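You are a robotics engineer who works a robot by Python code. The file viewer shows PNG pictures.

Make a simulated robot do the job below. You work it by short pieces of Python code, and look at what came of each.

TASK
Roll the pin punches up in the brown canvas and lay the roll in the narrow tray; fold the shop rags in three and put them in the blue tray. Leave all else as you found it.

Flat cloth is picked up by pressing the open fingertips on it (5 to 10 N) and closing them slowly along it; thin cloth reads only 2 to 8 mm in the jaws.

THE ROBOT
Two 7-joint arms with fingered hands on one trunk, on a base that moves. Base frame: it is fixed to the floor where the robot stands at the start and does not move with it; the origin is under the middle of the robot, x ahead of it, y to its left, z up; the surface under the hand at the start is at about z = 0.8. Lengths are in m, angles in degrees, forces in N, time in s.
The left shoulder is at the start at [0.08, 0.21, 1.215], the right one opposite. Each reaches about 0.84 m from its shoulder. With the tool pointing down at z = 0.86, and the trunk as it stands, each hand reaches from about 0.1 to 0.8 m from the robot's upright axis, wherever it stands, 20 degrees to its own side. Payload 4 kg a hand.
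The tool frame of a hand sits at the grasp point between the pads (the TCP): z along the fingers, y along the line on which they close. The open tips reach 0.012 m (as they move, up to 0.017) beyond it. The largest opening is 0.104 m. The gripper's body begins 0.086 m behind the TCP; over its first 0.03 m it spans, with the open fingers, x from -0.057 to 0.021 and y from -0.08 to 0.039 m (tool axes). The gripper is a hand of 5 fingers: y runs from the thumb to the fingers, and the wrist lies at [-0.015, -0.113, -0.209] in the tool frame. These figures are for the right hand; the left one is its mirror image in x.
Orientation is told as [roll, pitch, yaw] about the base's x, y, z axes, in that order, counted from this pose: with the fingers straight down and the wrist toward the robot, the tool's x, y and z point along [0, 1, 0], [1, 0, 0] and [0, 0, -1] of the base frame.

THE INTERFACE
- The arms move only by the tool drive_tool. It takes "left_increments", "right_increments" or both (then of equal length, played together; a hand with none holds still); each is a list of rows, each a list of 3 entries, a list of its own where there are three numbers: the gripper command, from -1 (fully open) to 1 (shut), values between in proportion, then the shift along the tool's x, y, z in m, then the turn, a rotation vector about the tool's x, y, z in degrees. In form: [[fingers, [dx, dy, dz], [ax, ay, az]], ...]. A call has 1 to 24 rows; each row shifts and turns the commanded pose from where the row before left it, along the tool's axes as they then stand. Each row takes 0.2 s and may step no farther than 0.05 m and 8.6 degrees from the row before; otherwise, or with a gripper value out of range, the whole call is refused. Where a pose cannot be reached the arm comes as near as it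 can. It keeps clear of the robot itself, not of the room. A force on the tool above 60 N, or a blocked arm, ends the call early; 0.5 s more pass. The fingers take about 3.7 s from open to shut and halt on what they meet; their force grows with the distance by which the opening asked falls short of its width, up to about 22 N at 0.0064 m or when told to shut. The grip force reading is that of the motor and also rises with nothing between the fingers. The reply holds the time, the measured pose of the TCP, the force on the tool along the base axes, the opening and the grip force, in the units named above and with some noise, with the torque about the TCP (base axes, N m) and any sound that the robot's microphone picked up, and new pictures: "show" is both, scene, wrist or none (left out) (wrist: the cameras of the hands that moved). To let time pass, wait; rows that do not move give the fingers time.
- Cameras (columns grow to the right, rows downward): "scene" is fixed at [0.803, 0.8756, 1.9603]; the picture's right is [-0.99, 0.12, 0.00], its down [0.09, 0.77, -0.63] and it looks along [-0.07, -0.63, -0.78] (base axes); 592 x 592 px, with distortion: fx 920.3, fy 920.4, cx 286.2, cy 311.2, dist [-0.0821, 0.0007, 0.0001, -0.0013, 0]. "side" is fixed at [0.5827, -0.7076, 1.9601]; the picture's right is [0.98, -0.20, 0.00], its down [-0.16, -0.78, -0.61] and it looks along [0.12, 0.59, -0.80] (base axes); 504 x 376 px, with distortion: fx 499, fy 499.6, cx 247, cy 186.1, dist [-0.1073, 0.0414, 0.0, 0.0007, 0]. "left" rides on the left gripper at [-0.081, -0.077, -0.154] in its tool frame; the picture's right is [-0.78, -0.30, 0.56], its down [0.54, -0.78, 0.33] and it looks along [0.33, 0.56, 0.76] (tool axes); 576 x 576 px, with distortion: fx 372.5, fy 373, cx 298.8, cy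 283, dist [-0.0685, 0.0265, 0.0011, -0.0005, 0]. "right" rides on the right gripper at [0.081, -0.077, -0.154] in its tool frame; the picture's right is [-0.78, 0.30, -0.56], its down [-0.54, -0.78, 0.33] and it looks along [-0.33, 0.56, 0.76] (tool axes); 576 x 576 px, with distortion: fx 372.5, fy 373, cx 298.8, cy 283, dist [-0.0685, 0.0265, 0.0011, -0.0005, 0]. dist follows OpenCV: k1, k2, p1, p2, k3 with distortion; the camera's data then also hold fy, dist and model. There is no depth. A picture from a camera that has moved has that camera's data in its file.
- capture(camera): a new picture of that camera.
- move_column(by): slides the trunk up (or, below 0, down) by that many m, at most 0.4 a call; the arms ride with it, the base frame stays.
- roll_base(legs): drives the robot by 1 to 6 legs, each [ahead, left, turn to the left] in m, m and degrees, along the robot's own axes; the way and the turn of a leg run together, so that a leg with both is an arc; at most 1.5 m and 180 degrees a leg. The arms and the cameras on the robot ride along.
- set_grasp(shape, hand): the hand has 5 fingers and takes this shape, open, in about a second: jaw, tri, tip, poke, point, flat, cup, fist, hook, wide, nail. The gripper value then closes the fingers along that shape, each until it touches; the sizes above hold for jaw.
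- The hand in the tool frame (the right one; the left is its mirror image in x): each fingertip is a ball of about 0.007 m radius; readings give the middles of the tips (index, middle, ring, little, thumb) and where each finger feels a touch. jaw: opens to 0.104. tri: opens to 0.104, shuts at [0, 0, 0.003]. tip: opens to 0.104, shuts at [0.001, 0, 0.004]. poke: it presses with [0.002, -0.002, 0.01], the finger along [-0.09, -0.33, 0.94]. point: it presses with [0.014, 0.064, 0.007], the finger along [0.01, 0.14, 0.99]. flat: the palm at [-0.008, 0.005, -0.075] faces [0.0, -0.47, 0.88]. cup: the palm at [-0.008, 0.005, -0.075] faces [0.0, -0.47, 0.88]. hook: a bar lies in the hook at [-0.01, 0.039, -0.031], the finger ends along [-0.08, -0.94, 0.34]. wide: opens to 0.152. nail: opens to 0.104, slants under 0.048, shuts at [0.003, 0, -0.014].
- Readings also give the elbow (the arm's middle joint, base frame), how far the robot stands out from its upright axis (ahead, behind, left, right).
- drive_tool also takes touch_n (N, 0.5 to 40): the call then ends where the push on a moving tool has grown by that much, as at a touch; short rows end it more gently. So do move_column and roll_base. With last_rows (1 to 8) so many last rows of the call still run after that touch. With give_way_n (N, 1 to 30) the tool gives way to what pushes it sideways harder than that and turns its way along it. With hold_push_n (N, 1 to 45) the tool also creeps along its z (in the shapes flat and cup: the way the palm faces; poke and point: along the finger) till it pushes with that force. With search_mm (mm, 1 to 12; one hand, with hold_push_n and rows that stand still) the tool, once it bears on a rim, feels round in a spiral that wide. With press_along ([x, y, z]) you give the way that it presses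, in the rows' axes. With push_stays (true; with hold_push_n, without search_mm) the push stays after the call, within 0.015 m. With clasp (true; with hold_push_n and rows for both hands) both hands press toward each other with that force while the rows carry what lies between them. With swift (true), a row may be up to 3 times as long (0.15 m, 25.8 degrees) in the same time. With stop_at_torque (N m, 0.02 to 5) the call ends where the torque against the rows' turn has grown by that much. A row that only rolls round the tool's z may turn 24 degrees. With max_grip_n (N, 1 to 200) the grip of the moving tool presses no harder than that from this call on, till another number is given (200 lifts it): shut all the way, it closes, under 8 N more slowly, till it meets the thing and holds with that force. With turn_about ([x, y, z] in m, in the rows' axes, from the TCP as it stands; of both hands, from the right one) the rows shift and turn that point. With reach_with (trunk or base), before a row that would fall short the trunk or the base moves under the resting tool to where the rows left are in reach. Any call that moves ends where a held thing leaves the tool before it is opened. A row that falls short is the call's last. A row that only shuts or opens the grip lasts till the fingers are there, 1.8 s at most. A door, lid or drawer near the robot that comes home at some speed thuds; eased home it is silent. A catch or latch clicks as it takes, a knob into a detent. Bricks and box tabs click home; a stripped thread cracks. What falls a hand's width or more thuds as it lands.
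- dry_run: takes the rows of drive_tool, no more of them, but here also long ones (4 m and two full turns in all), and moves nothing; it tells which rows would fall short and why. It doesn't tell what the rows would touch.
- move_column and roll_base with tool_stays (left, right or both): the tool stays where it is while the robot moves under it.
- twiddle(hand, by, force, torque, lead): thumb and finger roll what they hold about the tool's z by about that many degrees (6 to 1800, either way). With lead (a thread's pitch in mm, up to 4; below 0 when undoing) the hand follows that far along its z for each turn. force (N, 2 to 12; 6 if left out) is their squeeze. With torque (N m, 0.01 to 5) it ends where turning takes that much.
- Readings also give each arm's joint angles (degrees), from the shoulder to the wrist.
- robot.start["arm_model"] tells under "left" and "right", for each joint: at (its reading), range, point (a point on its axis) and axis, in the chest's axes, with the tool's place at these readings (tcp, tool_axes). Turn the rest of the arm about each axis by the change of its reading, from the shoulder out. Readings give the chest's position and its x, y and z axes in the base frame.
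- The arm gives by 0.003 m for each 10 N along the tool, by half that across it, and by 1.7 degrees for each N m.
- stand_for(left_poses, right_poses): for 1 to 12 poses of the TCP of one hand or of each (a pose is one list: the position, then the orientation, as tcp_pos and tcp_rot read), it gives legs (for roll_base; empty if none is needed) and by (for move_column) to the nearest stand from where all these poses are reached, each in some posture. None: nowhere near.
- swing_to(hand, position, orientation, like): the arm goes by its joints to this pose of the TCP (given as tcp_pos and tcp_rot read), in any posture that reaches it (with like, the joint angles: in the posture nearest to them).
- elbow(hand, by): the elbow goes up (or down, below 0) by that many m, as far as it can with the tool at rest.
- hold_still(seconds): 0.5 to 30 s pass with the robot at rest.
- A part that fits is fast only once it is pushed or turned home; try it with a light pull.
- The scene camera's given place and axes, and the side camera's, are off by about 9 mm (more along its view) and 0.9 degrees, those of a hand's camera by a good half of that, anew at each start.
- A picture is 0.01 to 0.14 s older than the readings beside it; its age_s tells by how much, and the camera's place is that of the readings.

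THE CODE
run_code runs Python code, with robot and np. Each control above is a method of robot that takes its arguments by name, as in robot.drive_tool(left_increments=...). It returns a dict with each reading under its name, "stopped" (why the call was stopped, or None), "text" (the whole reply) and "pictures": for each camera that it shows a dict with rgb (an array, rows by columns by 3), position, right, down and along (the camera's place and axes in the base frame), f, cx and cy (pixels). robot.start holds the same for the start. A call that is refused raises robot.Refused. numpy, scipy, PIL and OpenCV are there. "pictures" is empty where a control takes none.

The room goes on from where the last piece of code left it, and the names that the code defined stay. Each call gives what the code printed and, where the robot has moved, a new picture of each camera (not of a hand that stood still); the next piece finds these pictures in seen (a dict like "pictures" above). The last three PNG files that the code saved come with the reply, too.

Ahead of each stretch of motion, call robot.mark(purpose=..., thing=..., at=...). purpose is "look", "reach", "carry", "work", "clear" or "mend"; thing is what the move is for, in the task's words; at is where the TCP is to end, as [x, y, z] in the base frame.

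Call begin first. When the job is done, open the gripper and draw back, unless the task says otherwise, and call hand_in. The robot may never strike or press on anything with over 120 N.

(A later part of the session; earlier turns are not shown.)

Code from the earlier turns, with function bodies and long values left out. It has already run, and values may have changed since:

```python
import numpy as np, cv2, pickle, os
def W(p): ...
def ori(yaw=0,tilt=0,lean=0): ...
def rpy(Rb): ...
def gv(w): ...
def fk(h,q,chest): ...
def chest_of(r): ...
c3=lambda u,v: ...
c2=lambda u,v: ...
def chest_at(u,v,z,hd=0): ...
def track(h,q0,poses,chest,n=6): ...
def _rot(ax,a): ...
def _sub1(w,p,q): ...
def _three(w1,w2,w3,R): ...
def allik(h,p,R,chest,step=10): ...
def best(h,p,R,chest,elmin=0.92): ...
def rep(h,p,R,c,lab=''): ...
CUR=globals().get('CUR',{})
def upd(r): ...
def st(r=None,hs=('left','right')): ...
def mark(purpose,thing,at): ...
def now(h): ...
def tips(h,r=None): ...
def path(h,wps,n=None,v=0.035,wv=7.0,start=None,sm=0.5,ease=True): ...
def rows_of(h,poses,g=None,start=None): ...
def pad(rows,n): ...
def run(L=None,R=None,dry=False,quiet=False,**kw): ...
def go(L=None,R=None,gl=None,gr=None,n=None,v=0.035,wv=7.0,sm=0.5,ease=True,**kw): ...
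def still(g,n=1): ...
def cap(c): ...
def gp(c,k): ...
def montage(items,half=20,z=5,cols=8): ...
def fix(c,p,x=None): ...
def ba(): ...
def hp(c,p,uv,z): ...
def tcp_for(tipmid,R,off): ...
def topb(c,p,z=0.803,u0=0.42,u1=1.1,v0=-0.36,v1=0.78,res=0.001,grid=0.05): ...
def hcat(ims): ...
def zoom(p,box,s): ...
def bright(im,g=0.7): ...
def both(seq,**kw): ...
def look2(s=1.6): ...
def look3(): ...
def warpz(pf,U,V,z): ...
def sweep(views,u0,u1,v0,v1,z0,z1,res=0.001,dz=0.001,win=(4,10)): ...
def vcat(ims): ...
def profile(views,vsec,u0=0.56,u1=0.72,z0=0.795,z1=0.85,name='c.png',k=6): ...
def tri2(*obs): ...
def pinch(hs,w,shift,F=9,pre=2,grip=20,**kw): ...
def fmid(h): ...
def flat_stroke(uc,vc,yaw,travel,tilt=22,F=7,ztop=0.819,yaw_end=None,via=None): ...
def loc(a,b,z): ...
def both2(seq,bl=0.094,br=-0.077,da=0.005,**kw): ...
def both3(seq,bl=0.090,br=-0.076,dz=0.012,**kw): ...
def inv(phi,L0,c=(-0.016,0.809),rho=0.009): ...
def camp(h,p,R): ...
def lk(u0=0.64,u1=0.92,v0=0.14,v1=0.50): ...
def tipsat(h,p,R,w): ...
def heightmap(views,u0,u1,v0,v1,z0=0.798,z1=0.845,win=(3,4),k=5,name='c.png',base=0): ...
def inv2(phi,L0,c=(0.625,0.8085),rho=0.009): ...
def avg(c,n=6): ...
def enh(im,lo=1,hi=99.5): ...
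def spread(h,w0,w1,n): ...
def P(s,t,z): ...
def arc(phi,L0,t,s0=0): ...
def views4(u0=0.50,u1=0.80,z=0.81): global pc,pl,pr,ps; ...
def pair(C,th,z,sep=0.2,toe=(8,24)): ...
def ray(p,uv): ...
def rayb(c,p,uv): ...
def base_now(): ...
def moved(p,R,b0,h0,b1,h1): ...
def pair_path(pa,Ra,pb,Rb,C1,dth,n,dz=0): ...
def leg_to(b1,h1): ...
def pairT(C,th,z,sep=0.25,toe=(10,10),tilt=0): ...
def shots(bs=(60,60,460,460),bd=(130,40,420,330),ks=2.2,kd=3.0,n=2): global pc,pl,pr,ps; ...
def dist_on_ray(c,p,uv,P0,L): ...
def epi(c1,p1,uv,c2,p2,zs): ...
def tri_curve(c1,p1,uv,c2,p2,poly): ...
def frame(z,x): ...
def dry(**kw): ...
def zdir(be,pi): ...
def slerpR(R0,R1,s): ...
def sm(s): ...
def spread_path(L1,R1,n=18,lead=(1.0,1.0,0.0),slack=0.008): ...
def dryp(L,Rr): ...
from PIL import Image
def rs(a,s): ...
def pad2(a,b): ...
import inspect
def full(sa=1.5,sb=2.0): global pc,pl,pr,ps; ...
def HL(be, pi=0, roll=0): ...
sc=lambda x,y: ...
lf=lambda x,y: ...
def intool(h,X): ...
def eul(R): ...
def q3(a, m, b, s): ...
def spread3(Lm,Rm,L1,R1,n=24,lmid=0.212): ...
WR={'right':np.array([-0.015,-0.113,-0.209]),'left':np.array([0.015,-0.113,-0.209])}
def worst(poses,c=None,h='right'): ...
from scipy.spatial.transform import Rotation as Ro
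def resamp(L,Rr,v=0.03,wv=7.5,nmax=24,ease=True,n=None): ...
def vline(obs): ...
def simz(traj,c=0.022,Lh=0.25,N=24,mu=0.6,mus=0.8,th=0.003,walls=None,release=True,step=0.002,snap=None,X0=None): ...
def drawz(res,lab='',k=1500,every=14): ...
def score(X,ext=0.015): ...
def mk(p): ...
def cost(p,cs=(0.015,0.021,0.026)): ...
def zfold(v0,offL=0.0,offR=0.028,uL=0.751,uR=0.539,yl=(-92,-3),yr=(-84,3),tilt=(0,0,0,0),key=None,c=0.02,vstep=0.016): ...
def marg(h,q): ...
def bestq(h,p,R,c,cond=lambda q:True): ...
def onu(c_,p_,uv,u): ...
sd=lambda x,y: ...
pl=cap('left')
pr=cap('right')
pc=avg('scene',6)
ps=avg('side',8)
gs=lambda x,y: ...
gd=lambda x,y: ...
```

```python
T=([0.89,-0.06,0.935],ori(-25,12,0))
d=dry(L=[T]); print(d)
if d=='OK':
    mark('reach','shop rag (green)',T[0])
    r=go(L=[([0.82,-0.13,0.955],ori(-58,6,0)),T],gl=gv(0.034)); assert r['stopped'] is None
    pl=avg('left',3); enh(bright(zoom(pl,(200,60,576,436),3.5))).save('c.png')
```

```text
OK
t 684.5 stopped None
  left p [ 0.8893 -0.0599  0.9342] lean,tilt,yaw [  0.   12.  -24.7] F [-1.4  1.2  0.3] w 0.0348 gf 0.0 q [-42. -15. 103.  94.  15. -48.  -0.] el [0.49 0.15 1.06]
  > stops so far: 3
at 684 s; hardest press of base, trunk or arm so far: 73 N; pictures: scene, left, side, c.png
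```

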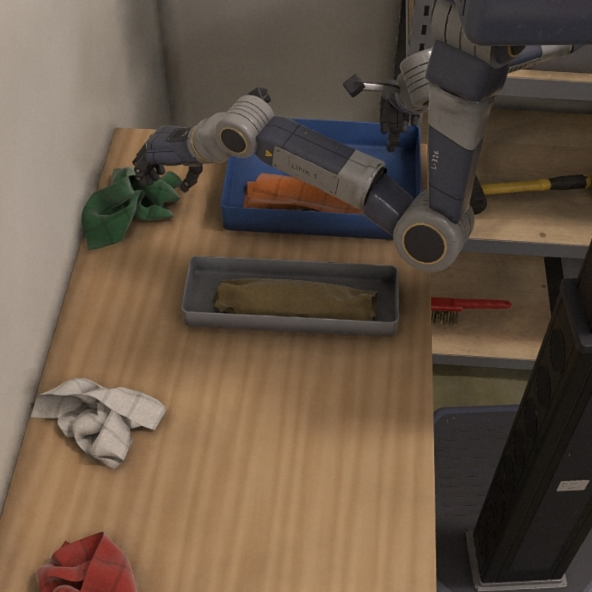

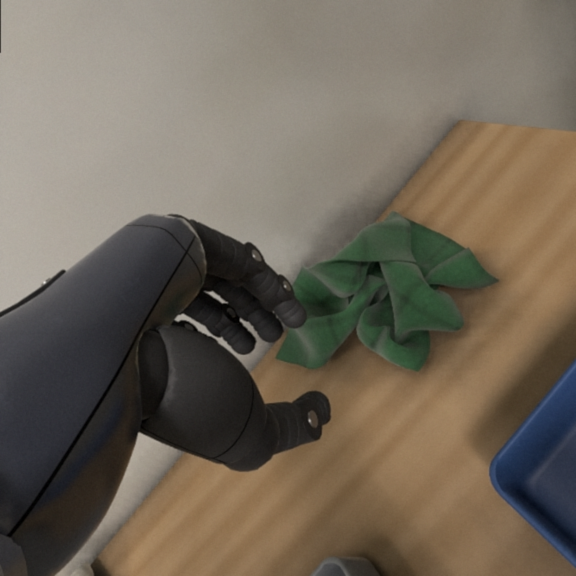

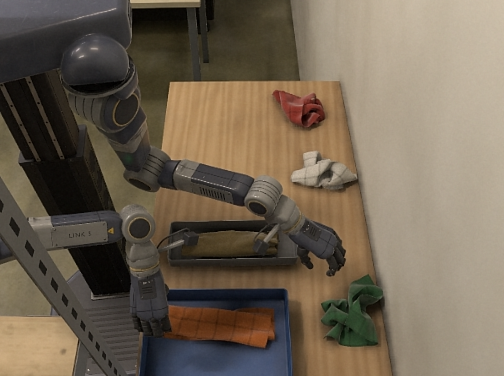

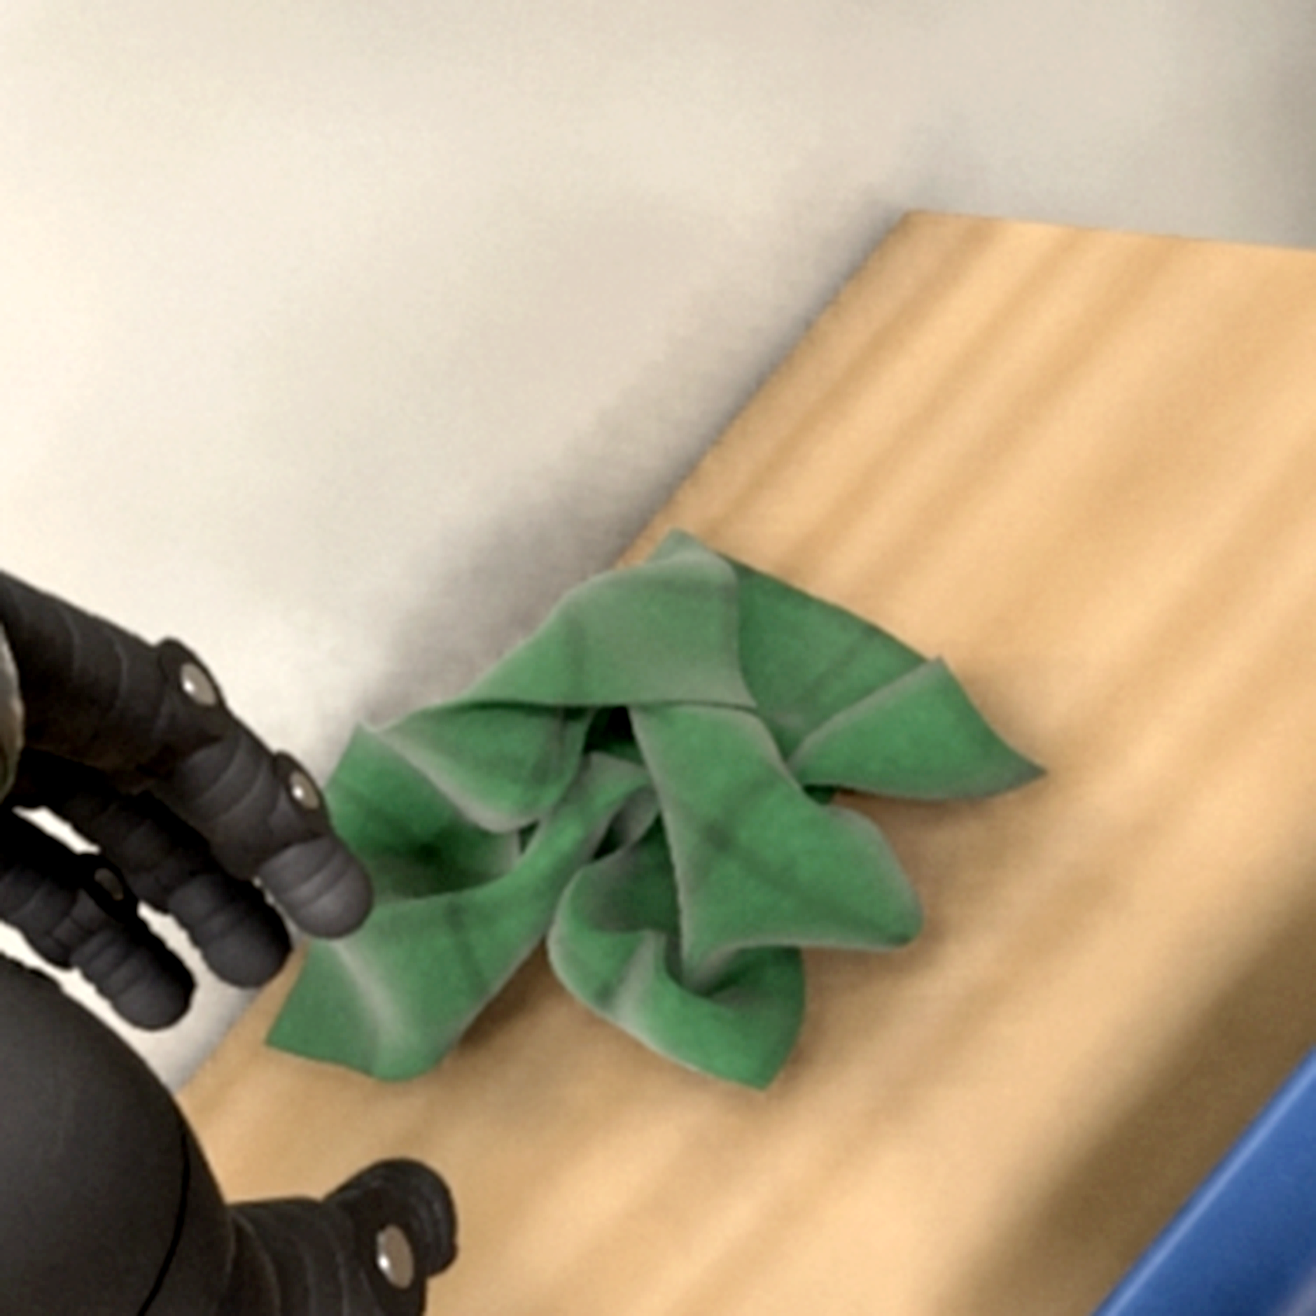

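```python
pc0,ps0=pc,ps  # pictures from before the hand came near
gl_=lambda x,y:(200+x/3.5,60+y/3.5)
print('tip',tri2(('left',pl,gl_(1045,772)),('side',ps0,gd(1133,740)),('scene',pc0,gs(903,250))))
print('peak',tri2(('left',pl,gl_(940,657)),('scene',pc0,gs(797,172))))
print('E',tri2(('left',pl,gl_(755,708)),('side',ps0,gd(1342,592))))
print('root',tri2(('left',pl,gl_(795,770)),('side',ps0,gd(1328,610))))
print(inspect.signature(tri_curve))
for q in [(1000,790),(950,798),(900,797),(850,793)]:
    try: print('short edge',q,tri_curve('left',pl,gl_(*q),'side',ps0,[gd(1133,740),gd(1150,712),gd(1215,660),gd(1280,590)]), tri_curve('left',pl,gl_(*q),'scene',pc0,[gs(903,250),gs(880,280),gs(830,305),gs(780,320)]))
    except Exception as e: print(e)
for q in [(990,735),(960,690)]:
    print('long edge',q,tri_curve('left',pl,gl_(*q),'scene',pc0,[gs(903,250),gs(860,200),gs(830,180),gs(797,172)]))
for q in [(835,808),(870,820),(915,890)]:
    print('lobe',q,tri_curve('left',pl,gl_(*q),'side',ps0,[gd(1110,552),gd(1140,595),gd(1190,600),gd(1240,555),gd(1280,570),gd(1340,592)]))
hcat([enh(bright(zoom(pl,(400,210,520,340),7))),enh(bright(zoom(ps0,(315,305,360,350),18)))]).save('c.png')
```

```text
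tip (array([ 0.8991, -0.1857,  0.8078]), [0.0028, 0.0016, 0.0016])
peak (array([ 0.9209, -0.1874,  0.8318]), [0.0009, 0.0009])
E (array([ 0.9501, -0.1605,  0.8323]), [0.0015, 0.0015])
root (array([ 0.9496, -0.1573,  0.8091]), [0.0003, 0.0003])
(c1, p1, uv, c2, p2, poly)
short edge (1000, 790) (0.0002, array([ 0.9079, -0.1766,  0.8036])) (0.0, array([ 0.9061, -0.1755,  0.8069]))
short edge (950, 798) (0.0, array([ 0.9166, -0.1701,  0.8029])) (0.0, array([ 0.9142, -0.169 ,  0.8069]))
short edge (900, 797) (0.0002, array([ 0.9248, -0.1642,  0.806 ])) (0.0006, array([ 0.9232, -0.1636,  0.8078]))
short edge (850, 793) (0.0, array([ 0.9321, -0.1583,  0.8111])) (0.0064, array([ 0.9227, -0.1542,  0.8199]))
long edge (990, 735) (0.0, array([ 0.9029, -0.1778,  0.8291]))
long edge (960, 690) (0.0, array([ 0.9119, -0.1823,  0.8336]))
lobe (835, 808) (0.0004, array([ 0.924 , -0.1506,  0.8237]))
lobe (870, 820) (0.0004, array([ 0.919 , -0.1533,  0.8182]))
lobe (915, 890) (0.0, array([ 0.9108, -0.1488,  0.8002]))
at 684 s; hardest press of base, trunk or arm so far: 73 N; pictures: c.png
```

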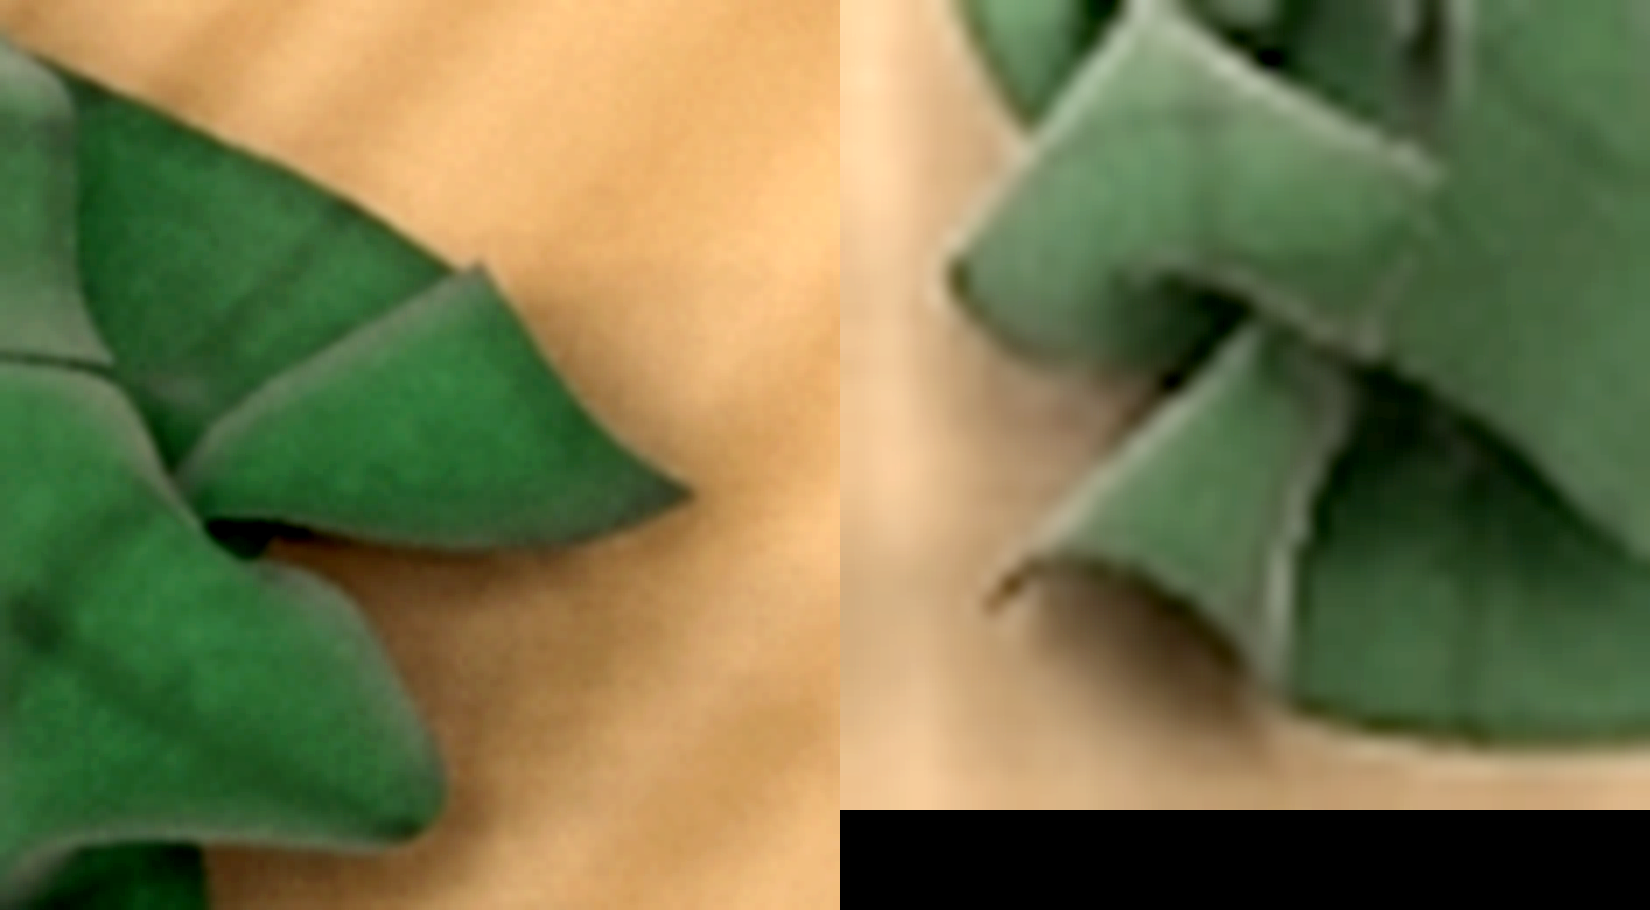

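```python
def HR(be,pi=0):
    return frame(zdir(be,pi),[0,0,1])
Pg=np.array([0.9214,-0.185,0.823])
for z in (1.30,1.24,1.18):
    c=chest_at(0.242,0.129,z,-84.2); print('chest',z)
    for yaw in (28,38):
        print('  ',yaw,[ (round(b[0]),None if b[1] is None else b[1].round(0)) for b in (bestq('left',Pg,ori(yaw,28,0),c,lambda q:q[1]>0),bestq('left',Pg,ori(yaw,28,0),c,lambda q:q[1]<0))])
    for p_,R_ in [((0.42,-0.16,z-0.27),ori(-84,0,45)),((0.46,-0.16,z-0.27),HR(0,20)),((0.36,-0.2,z-0.3),ori(-84,0,20))]:
        rep('right',np.array(p_),R_,c); print('      worst',worst([(np.array(p_),R_)],c).round(2))
```

```text
chest 1.3
   28 [(33, array([ 43.,  35., -23.,  35., -55., -75., 107.])), (-99, None)]
   38 [(15, array([ 36.,  45., -16.,  17., -54., -80., 116.])), (-99, None)]
   right  [ 0.42 -0.16  1.03] ('m27', array([   9.,   63., -110.,  120.,    2.,  -75.,  141.]), array([ 0.0053, -0.238 ,  1.1685]))
      worst [-0.27]
   right  [ 0.46 -0.16  1.03] ('m38', array([-30.,  -9., -31., 109., -32., -31., 106.]), array([-0.005 ,  0.0737,  1.0057]))
      worst [-0.26]
   right  [ 0.36 -0.2   1.  ] ('m30', array([   3.,   86., -114.,  117.,   32.,  -78.,  136.]), array([ 0.0361, -0.27  ,  1.2852]))
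      worst [-0.27]
chest 1.24
   28 [(49, array([  4.,  56.,  97.,  51.,  35.,  45., -78.])), (-99, None)]
   38 [(36, array([ 11.,  61., 103.,  38.,  22.,  59., -69.])), (-99, None)]
   right  [ 0.42 -0.16  0.97] ('m27', array([   9.,   63., -110.,  120.,    2.,  -75.,  141.]), array([ 0.0053, -0.238 ,  1.1085]))
      worst [-0.27]
   right  [ 0.46 -0.16  0.97] ('m38', array([-30.,  -9., -31., 109., -32., -31., 106.]), array([-0.005 ,  0.0737,  0.9457]))
      worst [-0.26]
   right  [ 0.36 -0.2   0.94] ('m30', array([   3.,   86., -114.,  117.,   32.,  -78.,  136.]), array([ 0.0361, -0.27  ,  1.2252]))
      worst [-0.27]
chest 1.18
   28 [(60, array([ -1.,  55.,  86.,  62.,  55.,  48., -96.])), (-99, None)]
   38 [(49, array([  5.,  62.,  92.,  51.,  40.,  58., -83.])), (-99, None)]
   right  [ 0.42 -0.16  0.91] ('m27', array([   9.,   63., -110.,  120.,    2.,  -75.,  141.]), array([ 0.0053, -0.238 ,  1.0485]))
      worst [-0.27]
   right  [ 0.46 -0.16  0.91] ('m18', array([  22.,   35., -116.,  109.,  -38.,  -56.,  154.]), array([-0.0276, -0.1353,  0.938 ]))
      worst [-0.26]
   right  [ 0.36 -0.2   0.88] ('m30', array([   3.,   86., -114.,  117.,   32.,  -78.,  136.]), array([ 0.0361, -0.27  ,  1.1652]))
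      worst [-0.27]
at 684 s; hardest press of base, trunk or arm so far: 73 N; pictures: none, as the robot has not moved
```

```python
TR=([0.43,-0.15,1.0],HR(0,25)); d=dry(R=[([0.50,-0.17,0.99],ori(-86,0,30)),TR]); print(d)
assert d=='OK'
mark('clear','shop rag (orange)',TR[0])
r=go(R=[([0.50,-0.17,0.99],ori(-86,0,30)),TR],gr=gv(0.034)); assert r['stopped'] is None
mark('reach','shop rag (green)',now('left')[0])
r=upd(robot.move_column(by=-0.12,tool_stays='both')); st(); assert r['stopped'] is None
c=chest_of(CUR); print(c[0])
print([k for k in CUR if 'joint' in k])
Pp=np.array([0.905,-0.198,0.885]); Rg=ori(35,28,0)
sols=sorted(allik('left',Pp,Rg,c),key=lambda s:-s[0])
for s in sols:
    if s[1][1]>0 and s[0]>25: print(round(s[0]),s[1].round(0),s[2].round(2))
print(fk('left',np.array(CUR['left_joints']),c) if 'left_joints' in CUR else '')
```

```text
OK
t 686.9 stopped None
  right p [ 0.4302 -0.1496  0.9997] lean,tilt,yaw [ 65.   -0.5 -90.2] F [-0.4  1.8  1.8] w 0.034 gf 0.2 q [  29.   37. -131.  103.  -46.  -56.  165.] el [-0.05 -0.14  1.12]
  > stops so far: 3
t 689.3 stopped None
  left p [ 0.8895 -0.0597  0.9353] lean,tilt,yaw [  0.   12.  -24.8] F [2. 2. 1.] w 0.0348 gf 0.0 q [-54. -30. 113. 108.  21. -69.  12.] el [0.55 0.18 0.97]
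  right p [ 0.43   -0.1496  1.0004] lean,tilt,yaw [ 64.9  -0.4 -90.2] F [-2.4  0.7  1.8] w 0.034 gf 0.0 q [  23.   40. -115.  122.  -27.  -68.  144.] el [-0.03 -0.15  1.01]
  > stops so far: 3
[0.2438 0.1319 1.2303]
['left_joint angles', 'right_joint angles', "left joints allow a turn about the tool's z of", "right joints allow a turn about the tool's z of"]
53 [ -1.  63.  92.  55.  41.  57. -86.] [ 0.46 -0.19  1.1 ]
53 [ -0.  58.  83.  55.  52.  60. -90.] [ 0.46 -0.18  1.07]
51 [  1.  54.  74.  55.  62.  64. -93.] [ 0.47 -0.16  1.05]
47 [  3.  50.  64.  55.  72.  68. -95.] [ 0.48 -0.15  1.03]
47 [   3.   50.   64.   55. -108.  -68.   85.] [ 0.48 -0.15  1.03]
46 [ -0.  68. 101.  55.  29.  54. -81.] [ 0.47 -0.2   1.12]
46 [   1.   54.   74.   55. -118.  -64.   87.] [ 0.47 -0.16  1.05]
42 [  6.  46.  53.  55.  81.  73. -96.] [ 0.49 -0.13  1.01]
42 [  6.  46.  53.  55. -99. -73.  84.] [ 0.49 -0.13  1.01]
38 [ 11.  42.  40.  55.  90.  77. -96.] [ 0.5  -0.11  1.  ]
38 [ 11.  42.  40.  55. -90. -77.  84.] [ 0.5  -0.11  1.  ]
38 [  1.  72. 109.  55.  17.  52. -76.] [ 0.48 -0.21  1.15]
36 [  -0.   58.   83.   55. -128.  -60.   90.] [ 0.46 -0.18  1.07]
33 [ 17.  40.  27.  55.  99.  82. -96.] [ 0.52 -0.09  0.99]
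33 [ 17.  40.  27.  55. -81. -82.  84.] [ 0.52 -0.09  0.99]
29 [  3.  76. 118.  55.   5.  51. -70.] [ 0.49 -0.22  1.17]
29 [ 24.  38.  13.  55. 107.  86. -95.] [ 0.54 -0.07  0.98]
29 [ 24.  38.  13.  55. -73. -86.  85.] [ 0.54 -0.07  0.98]
at 689 s; hardest press of base, trunk or arm so far: 73 N; pictures: scene, right, side
```

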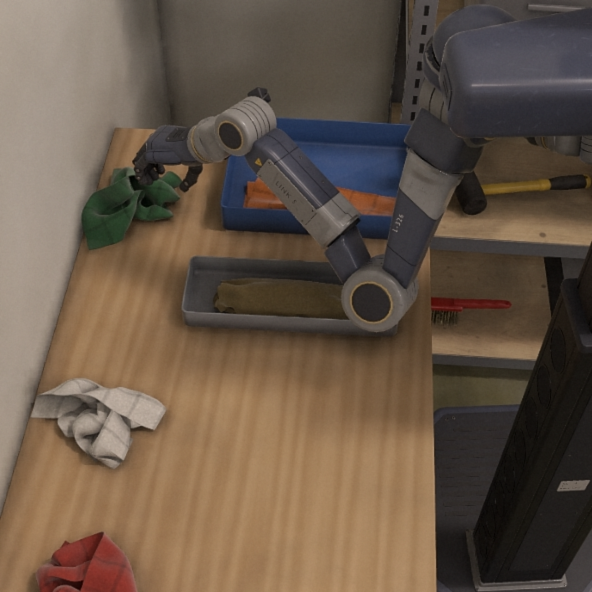

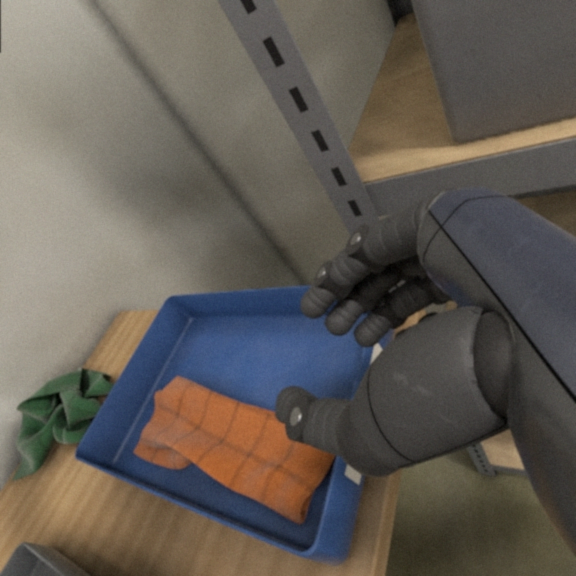

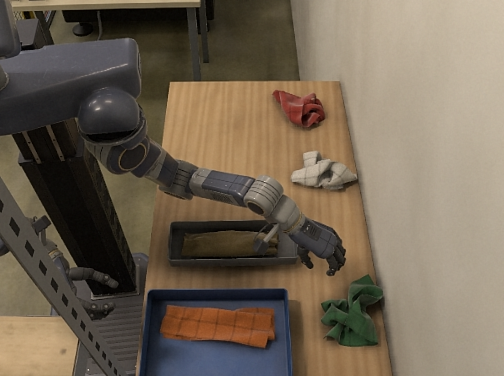

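```python
q0=np.array(CUR['left_joint angles']); x=fk('left',q0,c); print([np.shape(y) for y in x])
for s in sols:
    if s[1][1]>0 and 12<s[0]<30 and s[1][4]<0: print(round(s[0]),s[1].round(0),s[2].round(2))
qs=[s[1] for s in sols if s[1][1]>0 and s[1][4]<0 and s[1][2]<5]; q1=qs[0]; print(q1.round(0))
for t in np.linspace(0,1,9):
    x=fk('left',q0+(q1-q0)*t,c); p_,R_=x[0],x[1]; print(p_.round(3),'cam',(p_+R_@[-0.081,-0.077,-0.154]).round(2),'wr',(p_+R_@WR['left']).round(2), x[2].round(2) if len(x)>2 and np.shape(x[2])==(3,) else '')
```

```text
[(3,), (3, 3), (7, 3)]
29 [ 24.  38.  13.  55. -73. -86.  85.] [ 0.54 -0.07  0.98]
25 [  -1.   63.   92.   55. -139.  -57.   94.] [ 0.46 -0.19  1.1 ]
24 [ 31.  38.  -2.  55. -64. -91.  87.] [ 0.56 -0.06  0.98]
21 [  6.  80. 126.  55.  -8.  51. -64.] [ 0.5  -0.22  1.19]
20 [ 39.  38. -17.  55. -55. -95.  89.] [ 0.58 -0.04  0.98]
19 [  54.   81. -128.   55. -127.   96.  -46.] [ 0.72 -0.06  1.2 ]
17 [ 45.  40. -31.  55. -46. -98.  92.] [ 0.61 -0.03  0.99]
16 [  57.   77. -120.   55. -136.   99.  -49.] [ 0.73 -0.04  1.18]
14 [  51.   43.  -44.   55.  -36. -101.   96.] [ 0.63 -0.02  1.  ]
13 [  -0.   68.  101.   55. -151.  -54.   99.] [ 0.47 -0.2   1.12]
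13 [  59.   73. -112.   55. -146.  102.  -52.] [ 0.73 -0.03  1.15]
12 [  9.  84. 135.  55. -20.  52. -58.] [ 0.52 -0.22  1.21]
[ 31.  38.  -2.  55. -64. -91.  87.]
[ 0.888 -0.058  0.937] cam [ 0.76 -0.09  1.07] wr [0.75 0.02 1.12] 
[ 0.84  -0.032  0.826] cam [ 0.75 -0.09  0.98] wr [0.74 0.01 1.04] 
[ 0.779 -0.032  0.746] cam [ 0.73 -0.12  0.91] wr [ 0.72 -0.02  0.98] 
[ 0.727 -0.058  0.699] cam [ 0.71 -0.16  0.86] wr [ 0.69 -0.07  0.93] 
[ 0.701 -0.099  0.684] cam [ 0.7  -0.21  0.84] wr [ 0.67 -0.12  0.92] 
[ 0.71  -0.144  0.695] cam [ 0.7  -0.26  0.85] wr [ 0.67 -0.18  0.93] 
[ 0.754 -0.182  0.732] cam [ 0.73 -0.31  0.87] wr [ 0.67 -0.24  0.95] 
[ 0.824 -0.202  0.795] cam [ 0.78 -0.34  0.92] wr [ 0.7  -0.28  0.98] 
[ 0.905 -0.198  0.885] cam [ 0.84 -0.34  0.98] wr [ 0.73 -0.3   1.02]
at 689 s; hardest press of base, trunk or arm so far: 73 N; pictures: none, as the robot has not moved
```

```python
def swingcheck(h,q0,q1,c):
    sx=-1 if h=='left' else 1; lo=9; um=0
    for t in np.linspace(0,1,15):
        p_,R_,J=fk(h,q0+(q1-q0)*t,c)
        pts=np.array([p_+R_@x for x in ([0,0.025,0.01],[0,-0.025,0.01],[-sx*0.05,0.02,-0.01],[sx*0.081,-0.077,-0.154],[0,-0.08,-0.09],[0,0.07,-0.05])]+[p_+R_@WR[h]-[0,0,0.05]])
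        lo=min(lo,pts[:,2].min()); um=max(um,pts[:,0].max())
    return lo,um
res=[]
for P_ in [(0.86,-0.15,0.99),(0.85,-0.14,1.03),(0.88,-0.13,1.0),(0.83,-0.16,1.0)]:
    for yaw,tilt in [(0,28),(-15,28),(10,35),(-10,40)]:
        for s in allik('left',np.array(P_),ori(yaw,tilt,0),c):
            if s[1][1]>8 and s[0]>15 and s[1][5]<0 and -30<s[1][0]<60:
                lo,um=swingcheck('left',q0,s[1],c); res.append((lo,um,P_,yaw,tilt,s[1].round(0),s[2].round(2)))
res.sort(key=lambda x:-x[0])
for x in res[:60:4]: print(np.round(x[0],3),np.round(x[1],2),*x[2:])
```

```text
0.908 0.94 (0.85, -0.14, 1.03) 10 35 [-20.  95. 116. 110. 122.  -9. 153.] [ 0.37 -0.21  1.27]
0.89 0.94 (0.85, -0.14, 1.03) -10 40 [-28.  60. 104. 120.  -7. -27. -52.] [ 0.34 -0.16  1.08]
0.887 0.94 (0.85, -0.14, 1.03) -10 40 [-25.  68. 108. 120.   5. -27. -71.] [ 0.35 -0.18  1.13]
0.884 0.94 (0.86, -0.15, 0.99) -10 40 [-30.  50. 105. 113. -11. -22. -38.] [ 0.35 -0.13  1.04]
0.881 0.94 (0.85, -0.14, 1.03) -10 40 [ -18.   84.  116.  120.   25.  -32. -106.] [ 0.38 -0.21  1.21]
0.879 0.94 (0.83, -0.16, 1.0) 0 28 [ -16.  102.  123.  113.   47.  -13. -140.] [ 0.39 -0.21  1.3 ]
0.877 0.94 (0.85, -0.14, 1.03) -10 40 [ -14.   92.  121.  120.   32.  -36. -119.] [ 0.4  -0.22  1.25]
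0.875 0.94 (0.88, -0.13, 1.0) -10 40 [-17.  66. 110. 114.  16. -29. -81.] [ 0.39 -0.19  1.11]
0.873 0.94 (0.83, -0.16, 1.0) -15 28 [-25.  61. 100. 119. -23. -40. -42.] [ 0.35 -0.17  1.09]
0.872 0.94 (0.85, -0.14, 1.03) -10 40 [  -9.   99.  126.  120.   36.  -40. -131.] [ 0.43 -0.22  1.29]
0.871 0.94 (0.85, -0.14, 1.03) -15 28 [-16.  47.  83. 121. -26. -56. -27.] [ 0.4  -0.13  1.02]
0.869 0.94 (0.83, -0.16, 1.0) -15 28 [-21.  78. 108. 119. -11. -35. -70.] [ 0.37 -0.2   1.17]
0.866 0.94 (0.88, -0.13, 1.0) -10 40 [ -10.   81.  119.  114.   30.  -36. -110.] [ 0.42 -0.22  1.19]
0.865 0.94 (0.86, -0.15, 0.99) 0 28 [  -9.  100.  124.  110.   37.  -16. -133.] [ 0.43 -0.22  1.29]
0.865 0.94 (0.86, -0.15, 0.99) -15 28 [-19.  44.  89. 115. -22. -47. -26.] [ 0.39 -0.12  1.01]
at 689 s; hardest press of base, trunk or arm so far: 73 N; pictures: none, as the robot has not moved
```

```python
rng=np.random.default_rng(1)
def swcost(q):
    p_,R_,J=fk('left',q,c); lo=9; um=0; tz=9
    for t in np.linspace(0,1,9):
        a,Ra_,_=fk('left',q0+(q-q0)*t,c); tz=min(tz,a[2]); um=max(um,a[0])
    ang=np.degrees(np.linalg.norm(Ro.from_matrix(R_.T@Rg).as_rotvec()))
    return np.linalg.norm(p_-Pp)+ang*0.002+20*max(0,0.905-tz)+20*max(0,um-0.93)+0.02*max(0,12-q[1])+0.02*max(0,5-q[0])+0.02*max(0,15-marg('left',q)),p_,R_,tz,um,ang,J
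bq=None
for trial in range(3):
    q=np.array([20,14,30,125,-10,-50,40.])+rng.normal(0,8,7); cb=swcost(q)[0]
    for it in range(900):
        qq=q+rng.normal(0,rng.choice([1,3,8]),7)*(rng.random(7)<0.6); cq=swcost(qq)[0]
        if cq<cb: q,cb=qq,cq
    x=swcost(q); print(q.round(0),round(cb,3),x[1].round(3),eul(x[2]).round(0),'minz',round(x[3],3),'maxu',round(x[4],2),'ang',round(x[5]),'el',x[6][3].round(2),swingcheck('left',q0,q,c))
    if bq is None or cb<bq[0]: bq=(cb,q)
```

```text
[  5.  12.  60. 121. -29. -49.  31.] 0.303 [ 0.904 -0.046  1.054] [ 19.  39. -23.] minz 0.905 maxu 0.9 ang 36 el [0.45 0.02 0.94] (np.float64(0.8882073795910245), np.float64(0.9406151423116171))
[  5.  12.  58. 124. -23. -54.  21.] 0.297 [ 0.886 -0.062  1.056] [  9.  38. -16.] minz 0.906 maxu 0.89 ang 39 el [0.45 0.02 0.94] (np.float64(0.8890807746063483), np.float64(0.9406151423116171))
[  5.  12.  58. 126. -18. -60.  30.] 0.293 [ 0.869 -0.078  1.052] [ 16.  29. -29.] minz 0.905 maxu 0.89 ang 42 el [0.45 0.02 0.94] (np.float64(0.8895384764130342), np.float64(0.9406151423116171))
at 689 s; hardest press of base, trunk or arm so far: 73 N; pictures: none, as the robot has not moved
```

```python
q=bq[1]; p_,R_,_=fk('left',q,c)
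print(rpy(now('left')[1]),CUR['left_tcp_rot'],W(now('left')[0]),CUR['left_tcp_pos'])
assert np.abs(np.array(rpy(now('left')[1]))-CUR['left_tcp_rot']).max()<1
mark('reach','shop rag (green)',p_)
r=upd(robot.swing_to(hand='left',position=[float(x) for x in W(p_)],orientation=[float(x) for x in rpy(R_)],like=[float(x) for x in q])); st(); assert r['stopped'] is None
TR=([0.34,-0.17,0.92],HR(-5,25))
print(dry(L=[(Pp,Rg)],R=[TR])); print(dry(L=[(Pp,Rg),(Pg,Rg)],R=[TR,TR]))
```

```text
[ -0.  -12.  -35.3] [0.0, -12.0, -35.3] [ 0.8637 -0.2208  0.9353] [0.8637, -0.2208, 0.9353]
Traceback (most recent call last):
  File "code250", line 5, in <module>
    r=upd(robot.swing_to(hand='left',position=[float(x) for x in W(p_)],orientation=[float(x) for x in rpy(R_)],like=[float(x) for x in q])); st(); assert r['stopped'] is None
          ~~~~~~~~~~~~~~^^^^^^^^^^^^^^^^^^^^^^^^^^^^^^^^^^^^^^^^^^^^^^^^^^^^^^^^^^^^^^^^^^^^^^^^^^^^^^^^^^^^^^^^^^^^^^^^^^^^^^^^^^^^^^^^^^^
Refused: it found no way there; nothing moved
at 689 s; hardest press of base, trunk or arm so far: 73 N; pictures: scene, side
```

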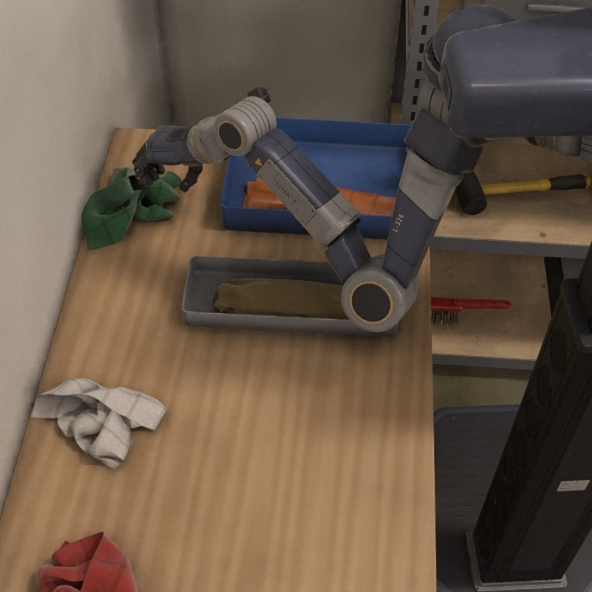

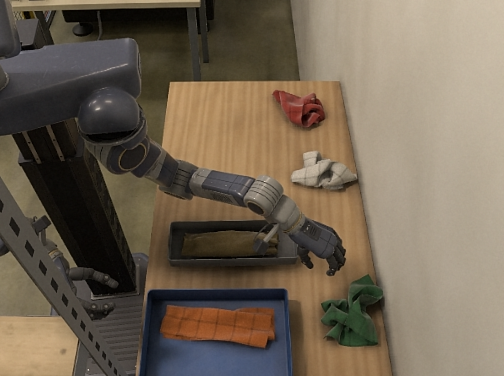

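```python
for (u,v,hd) in [(0.242,0.07,-84),(0.235,0.08,-92),(0.235,0.06,-90),(0.23,0.09,-97)]:
    for z in (1.23,1.28):
        c_=chest_at(u+0.002,v-0.002,z,hd)
        o=[]
        for yaw in (25,35):
            for P_ in (Pp,Pg):
                b=bestq('left',P_,ori(yaw,28,0),c_,lambda q:q[1]<0); o.append((round(b[0]),))
        print((u,v,hd,z),o,None if b[1] is None else b[1].round(0))
# column outline from the pictures
pc=cap('scene'); ps=cap('side')
print([tri2(('scene',pc,a),('side',ps,b)) for a,b in [((468,533),(138,292))]])
print([hp('scene',pc,a,0.27).round(2) for a in [(468,533),(474,585),(565,585),(437,412),(447,407)]])
```

```text
(0.242, 0.07, -84, 1.23) [(10,), (11,), (3,), (2,)] [-105.  -48.   94.   60.  -10.  -99.  113.]
(0.242, 0.07, -84, 1.28) [(9,), (7,), (0,), (-99,)] None
(0.235, 0.08, -92, 1.23) [(19,), (22,), (12,), (14,)] [-93. -50.  90.  60.  -7. -96. 114.]
(0.235, 0.08, -92, 1.28) [(21,), (19,), (12,), (9,)] [-98. -46.  93.  49. -10. -90. 118.]
(0.235, 0.06, -90, 1.23) [(21,), (24,), (12,), (15,)] [-92. -49.  89.  63.  -8. -97. 113.]
(0.235, 0.06, -90, 1.28) [(22,), (21,), (14,), (11,)] [-96. -45.  91.  53. -11. -90. 118.]
(0.23, 0.09, -97, 1.23) [(24,), (26,), (16,), (19,)] [-88. -47.  98.  59. -15. -93. 109.]
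(0.23, 0.09, -97, 1.28) [(26,), (24,), (18,), (15,)] [-92. -47.  91.  48.  -8. -87. 118.]
[(array([0.3195, 0.2079, 0.2573]), [0.0005, 0.0005])]
[array([0.32, 0.21, 0.27]), array([0.32, 0.32, 0.27]), array([0.14, 0.31, 0.27]), array([ 0.37, -0.07,  0.27]), array([ 0.35, -0.08,  0.27])]
at 689 s; hardest press of base, trunk or arm so far: 73 N; pictures: none, as the robot has not moved
```

```python
mark('reach','shop rag (green)',Pp)
r=upd(robot.roll_base(legs=[leg_to(np.array([0.235,0.075]),-94)],tool_stays='right')); st(); print(base_now()); assert r['stopped'] is None
Rg=ori(32,28,0); Pp=np.array([0.908,-0.195,0.868])
d=dry(L=[([0.87,-0.21,0.92],ori(0,22,0)),(Pp,Rg),(Pg,Rg)]); print(d)
if d=='OK':
    r=go(L=[([0.87,-0.21,0.92],ori(0,22,0)),(Pp,Rg)],gl=gv(0.022)); assert r['stopped'] is None
    pl=avg('left',2); ps=avg('side',2); pc=cap('scene')
    hcat([enh(bright(zoom(pl,(150,230,450,530),3))),enh(bright(zoom(ps,(280,270,400,376),8)))]).save('c.png')
```

```text
t 691.4 stopped None
  left p [ 0.8412 -0.2251  0.9346] lean,tilt,yaw [  0.   12.  -34.5] F [ 1.8  1.2 -0.6] w 0.0348 gf 0.1 q [-54. -30. 113. 108.  21. -69.  12.] el [0.55 0.07 0.97]
  right p [ 0.4311 -0.1485  1.0004] lean,tilt,yaw [ 65.1  -0.2 -90.3] F [-1.1  2.5  2.8] w 0.034 gf 0.2 q [   6.   32. -110.  120.  -31.  -70.  139.] el [-0.03 -0.15  0.98]
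  > stops so far: 3
(array([0.2359, 0.0719]), -93.8)
OK
t 694.1 stopped None
  left p [ 0.908  -0.1953  0.8679] lean,tilt,yaw [-0.1 28.3 32. ] F [0.1 5.5 1.9] w 0.0224 gf 0.1 q [-92. -34. 119.  74. -36. -94.  91.] el [ 0.6  -0.02  0.98]
  > stops so far: 3
at 694 s; hardest press of base, trunk or arm so far: 73 N; pictures: scene, left, side, c.png
```

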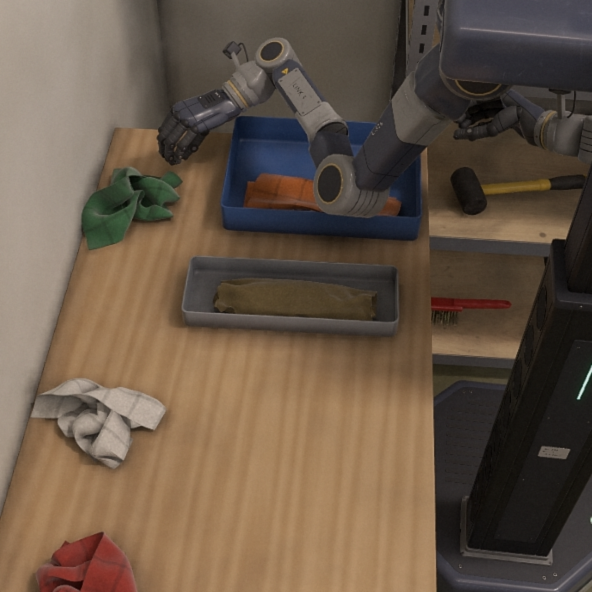

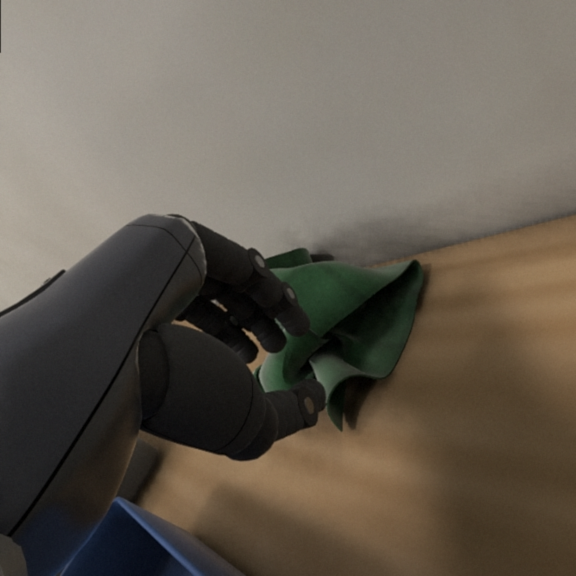

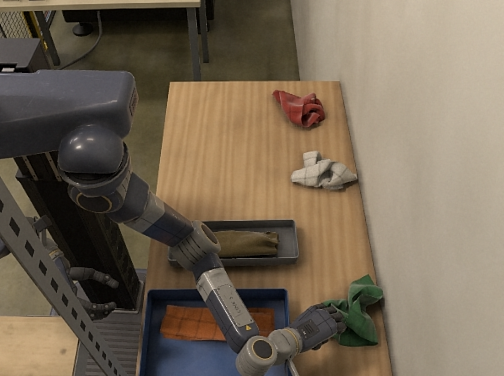

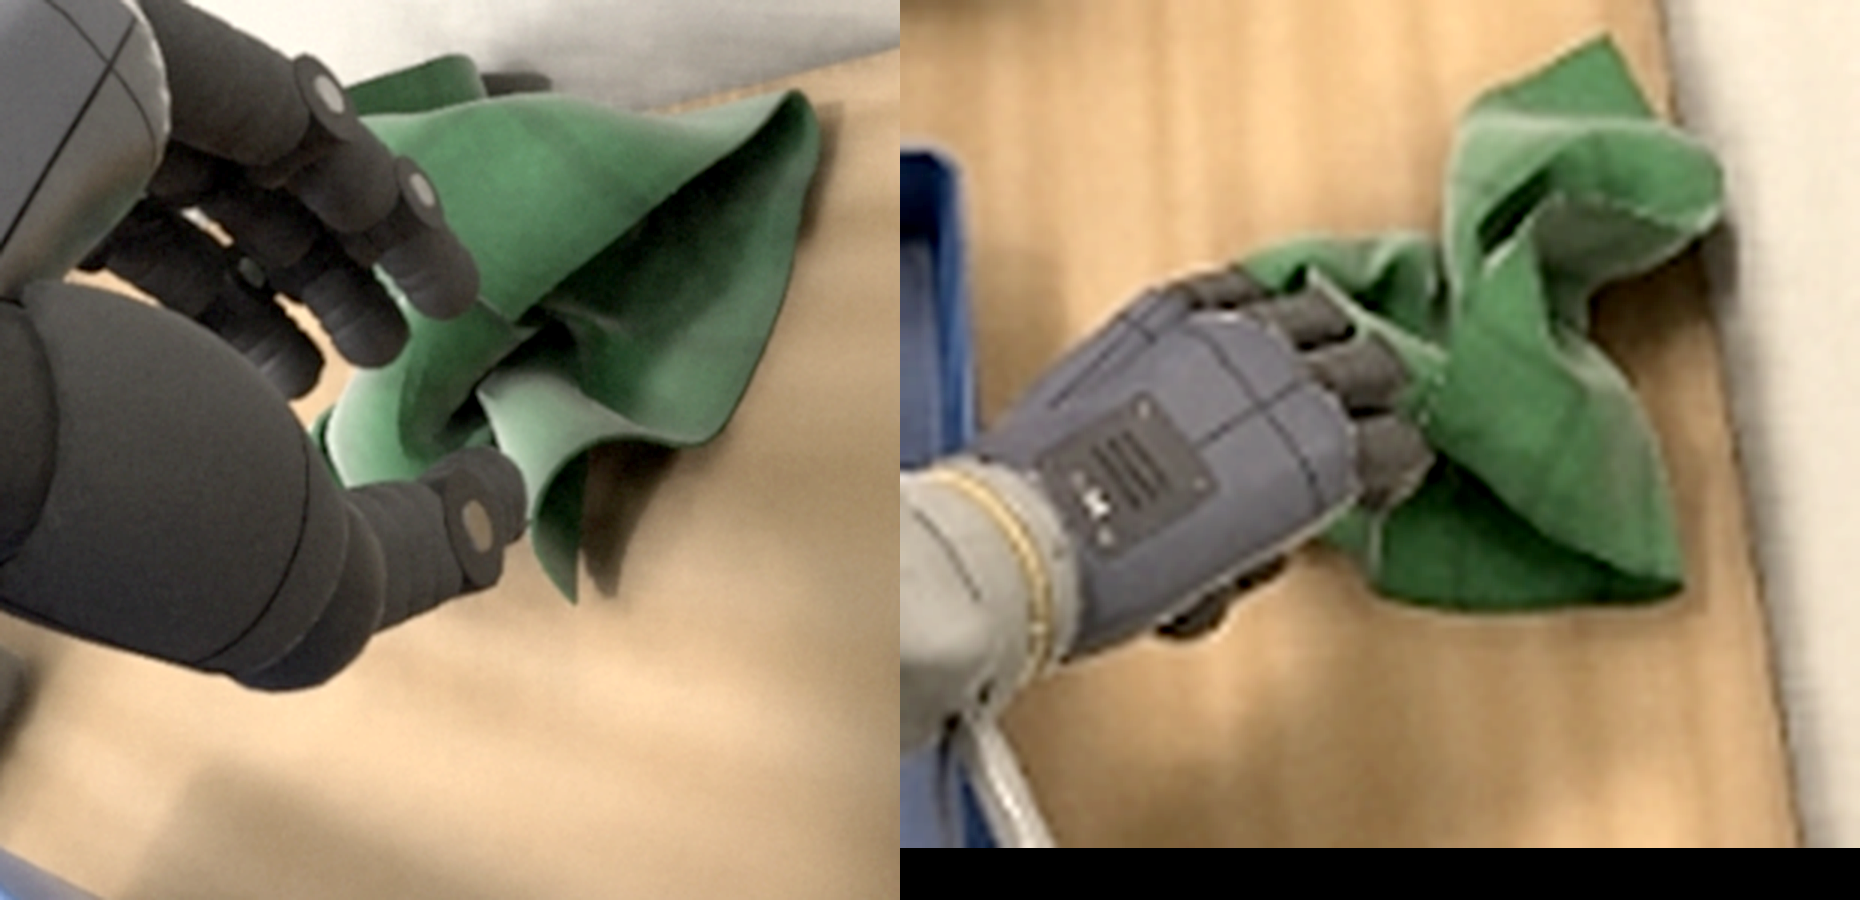

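```python
l2=lambda x,y:(150+x/3,230+y/3)
sdp=[(315+(x-840)/18,305+y/18) for x,y in [(985,607),(1030,566),(1090,562),(1150,585),(1220,635),(1285,700)]]
scp=[gs(903,250),gs(860,200),gs(830,180),gs(797,172)]
print('tip',tri2(('left',pl,l2(575,603)),('side',ps0,gd(1133,740)),('scene',pc0,gs(903,250))))
for q in [(537,540),(545,485),(580,450),(620,438),(660,440),(700,445)]:
    print(q,tri_curve('left',pl,l2(*q),'side',ps0,sdp),tri_curve('left',pl,l2(*q),'scene',pc0,scp))
print(tips('left'))
```

```text
tip (array([ 0.8984, -0.1865,  0.8099]), [0.0015, 0.0016, 0.0009])
(537, 540) (0.0002, array([ 0.9017, -0.1892,  0.8293])) (0.0002, array([ 0.9043, -0.1834,  0.8239]))
(545, 485) (0.0002, array([ 0.9097, -0.1916,  0.8348])) (0.0002, array([ 0.9125, -0.1861,  0.8298]))
(580, 450) (0.0002, array([ 0.9179, -0.1956,  0.8338])) (0.0002, array([ 0.921 , -0.1899,  0.8285]))
(620, 438) (0.0002, array([ 0.9242, -0.1978,  0.8277])) (0.004, array([ 0.9239, -0.1952,  0.8246]))
(660, 440) (0.0002, array([ 0.9297, -0.1987,  0.8184])) (0.0052, array([ 0.9257, -0.2006,  0.8199]))
(700, 445) (0.0, array([ 0.9353, -0.1991,  0.8078])) (0.006, array([ 0.9273, -0.206 ,  0.815 ]))
[[ 0.9262 -0.191   0.8723]
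 [ 0.9164 -0.1769  0.873 ]
 [ 0.9072 -0.1623  0.8767]
 [ 0.8968 -0.1525  0.8886]
 [ 0.8955 -0.204   0.8561]]
at 694 s; hardest press of base, trunk or arm so far: 73 N; pictures: none, as the robot has not moved
```

```python
P1=np.array([0.9165,-0.191,0.8265]); P2=np.array([0.928,-0.184,0.826])
mark('reach','shop rag (green)',P2)
r=go(L=[(P1+[-0.002,-0.001,0.008],Rg),(P1,Rg),(P2,Rg)],v=0.009); assert r['stopped'] is None
pl=avg('left',2); enh(bright(zoom(pl,(170,230,470,500),3.5))).save('c.png')
```

```text
t 695.9 stopped None
  left p [ 0.9275 -0.1846  0.8262] lean,tilt,yaw [ 0.3 27.7 31.7] F [0.8 0.9 1.1] w 0.0224 gf 0.1 q [-91. -34. 119.  65. -35. -87.  96.] el [ 0.6  -0.02  0.98]
  > stops so far: 3
at 696 s; hardest press of base, trunk or arm so far: 73 N; pictures: scene, left, side, c.png
```

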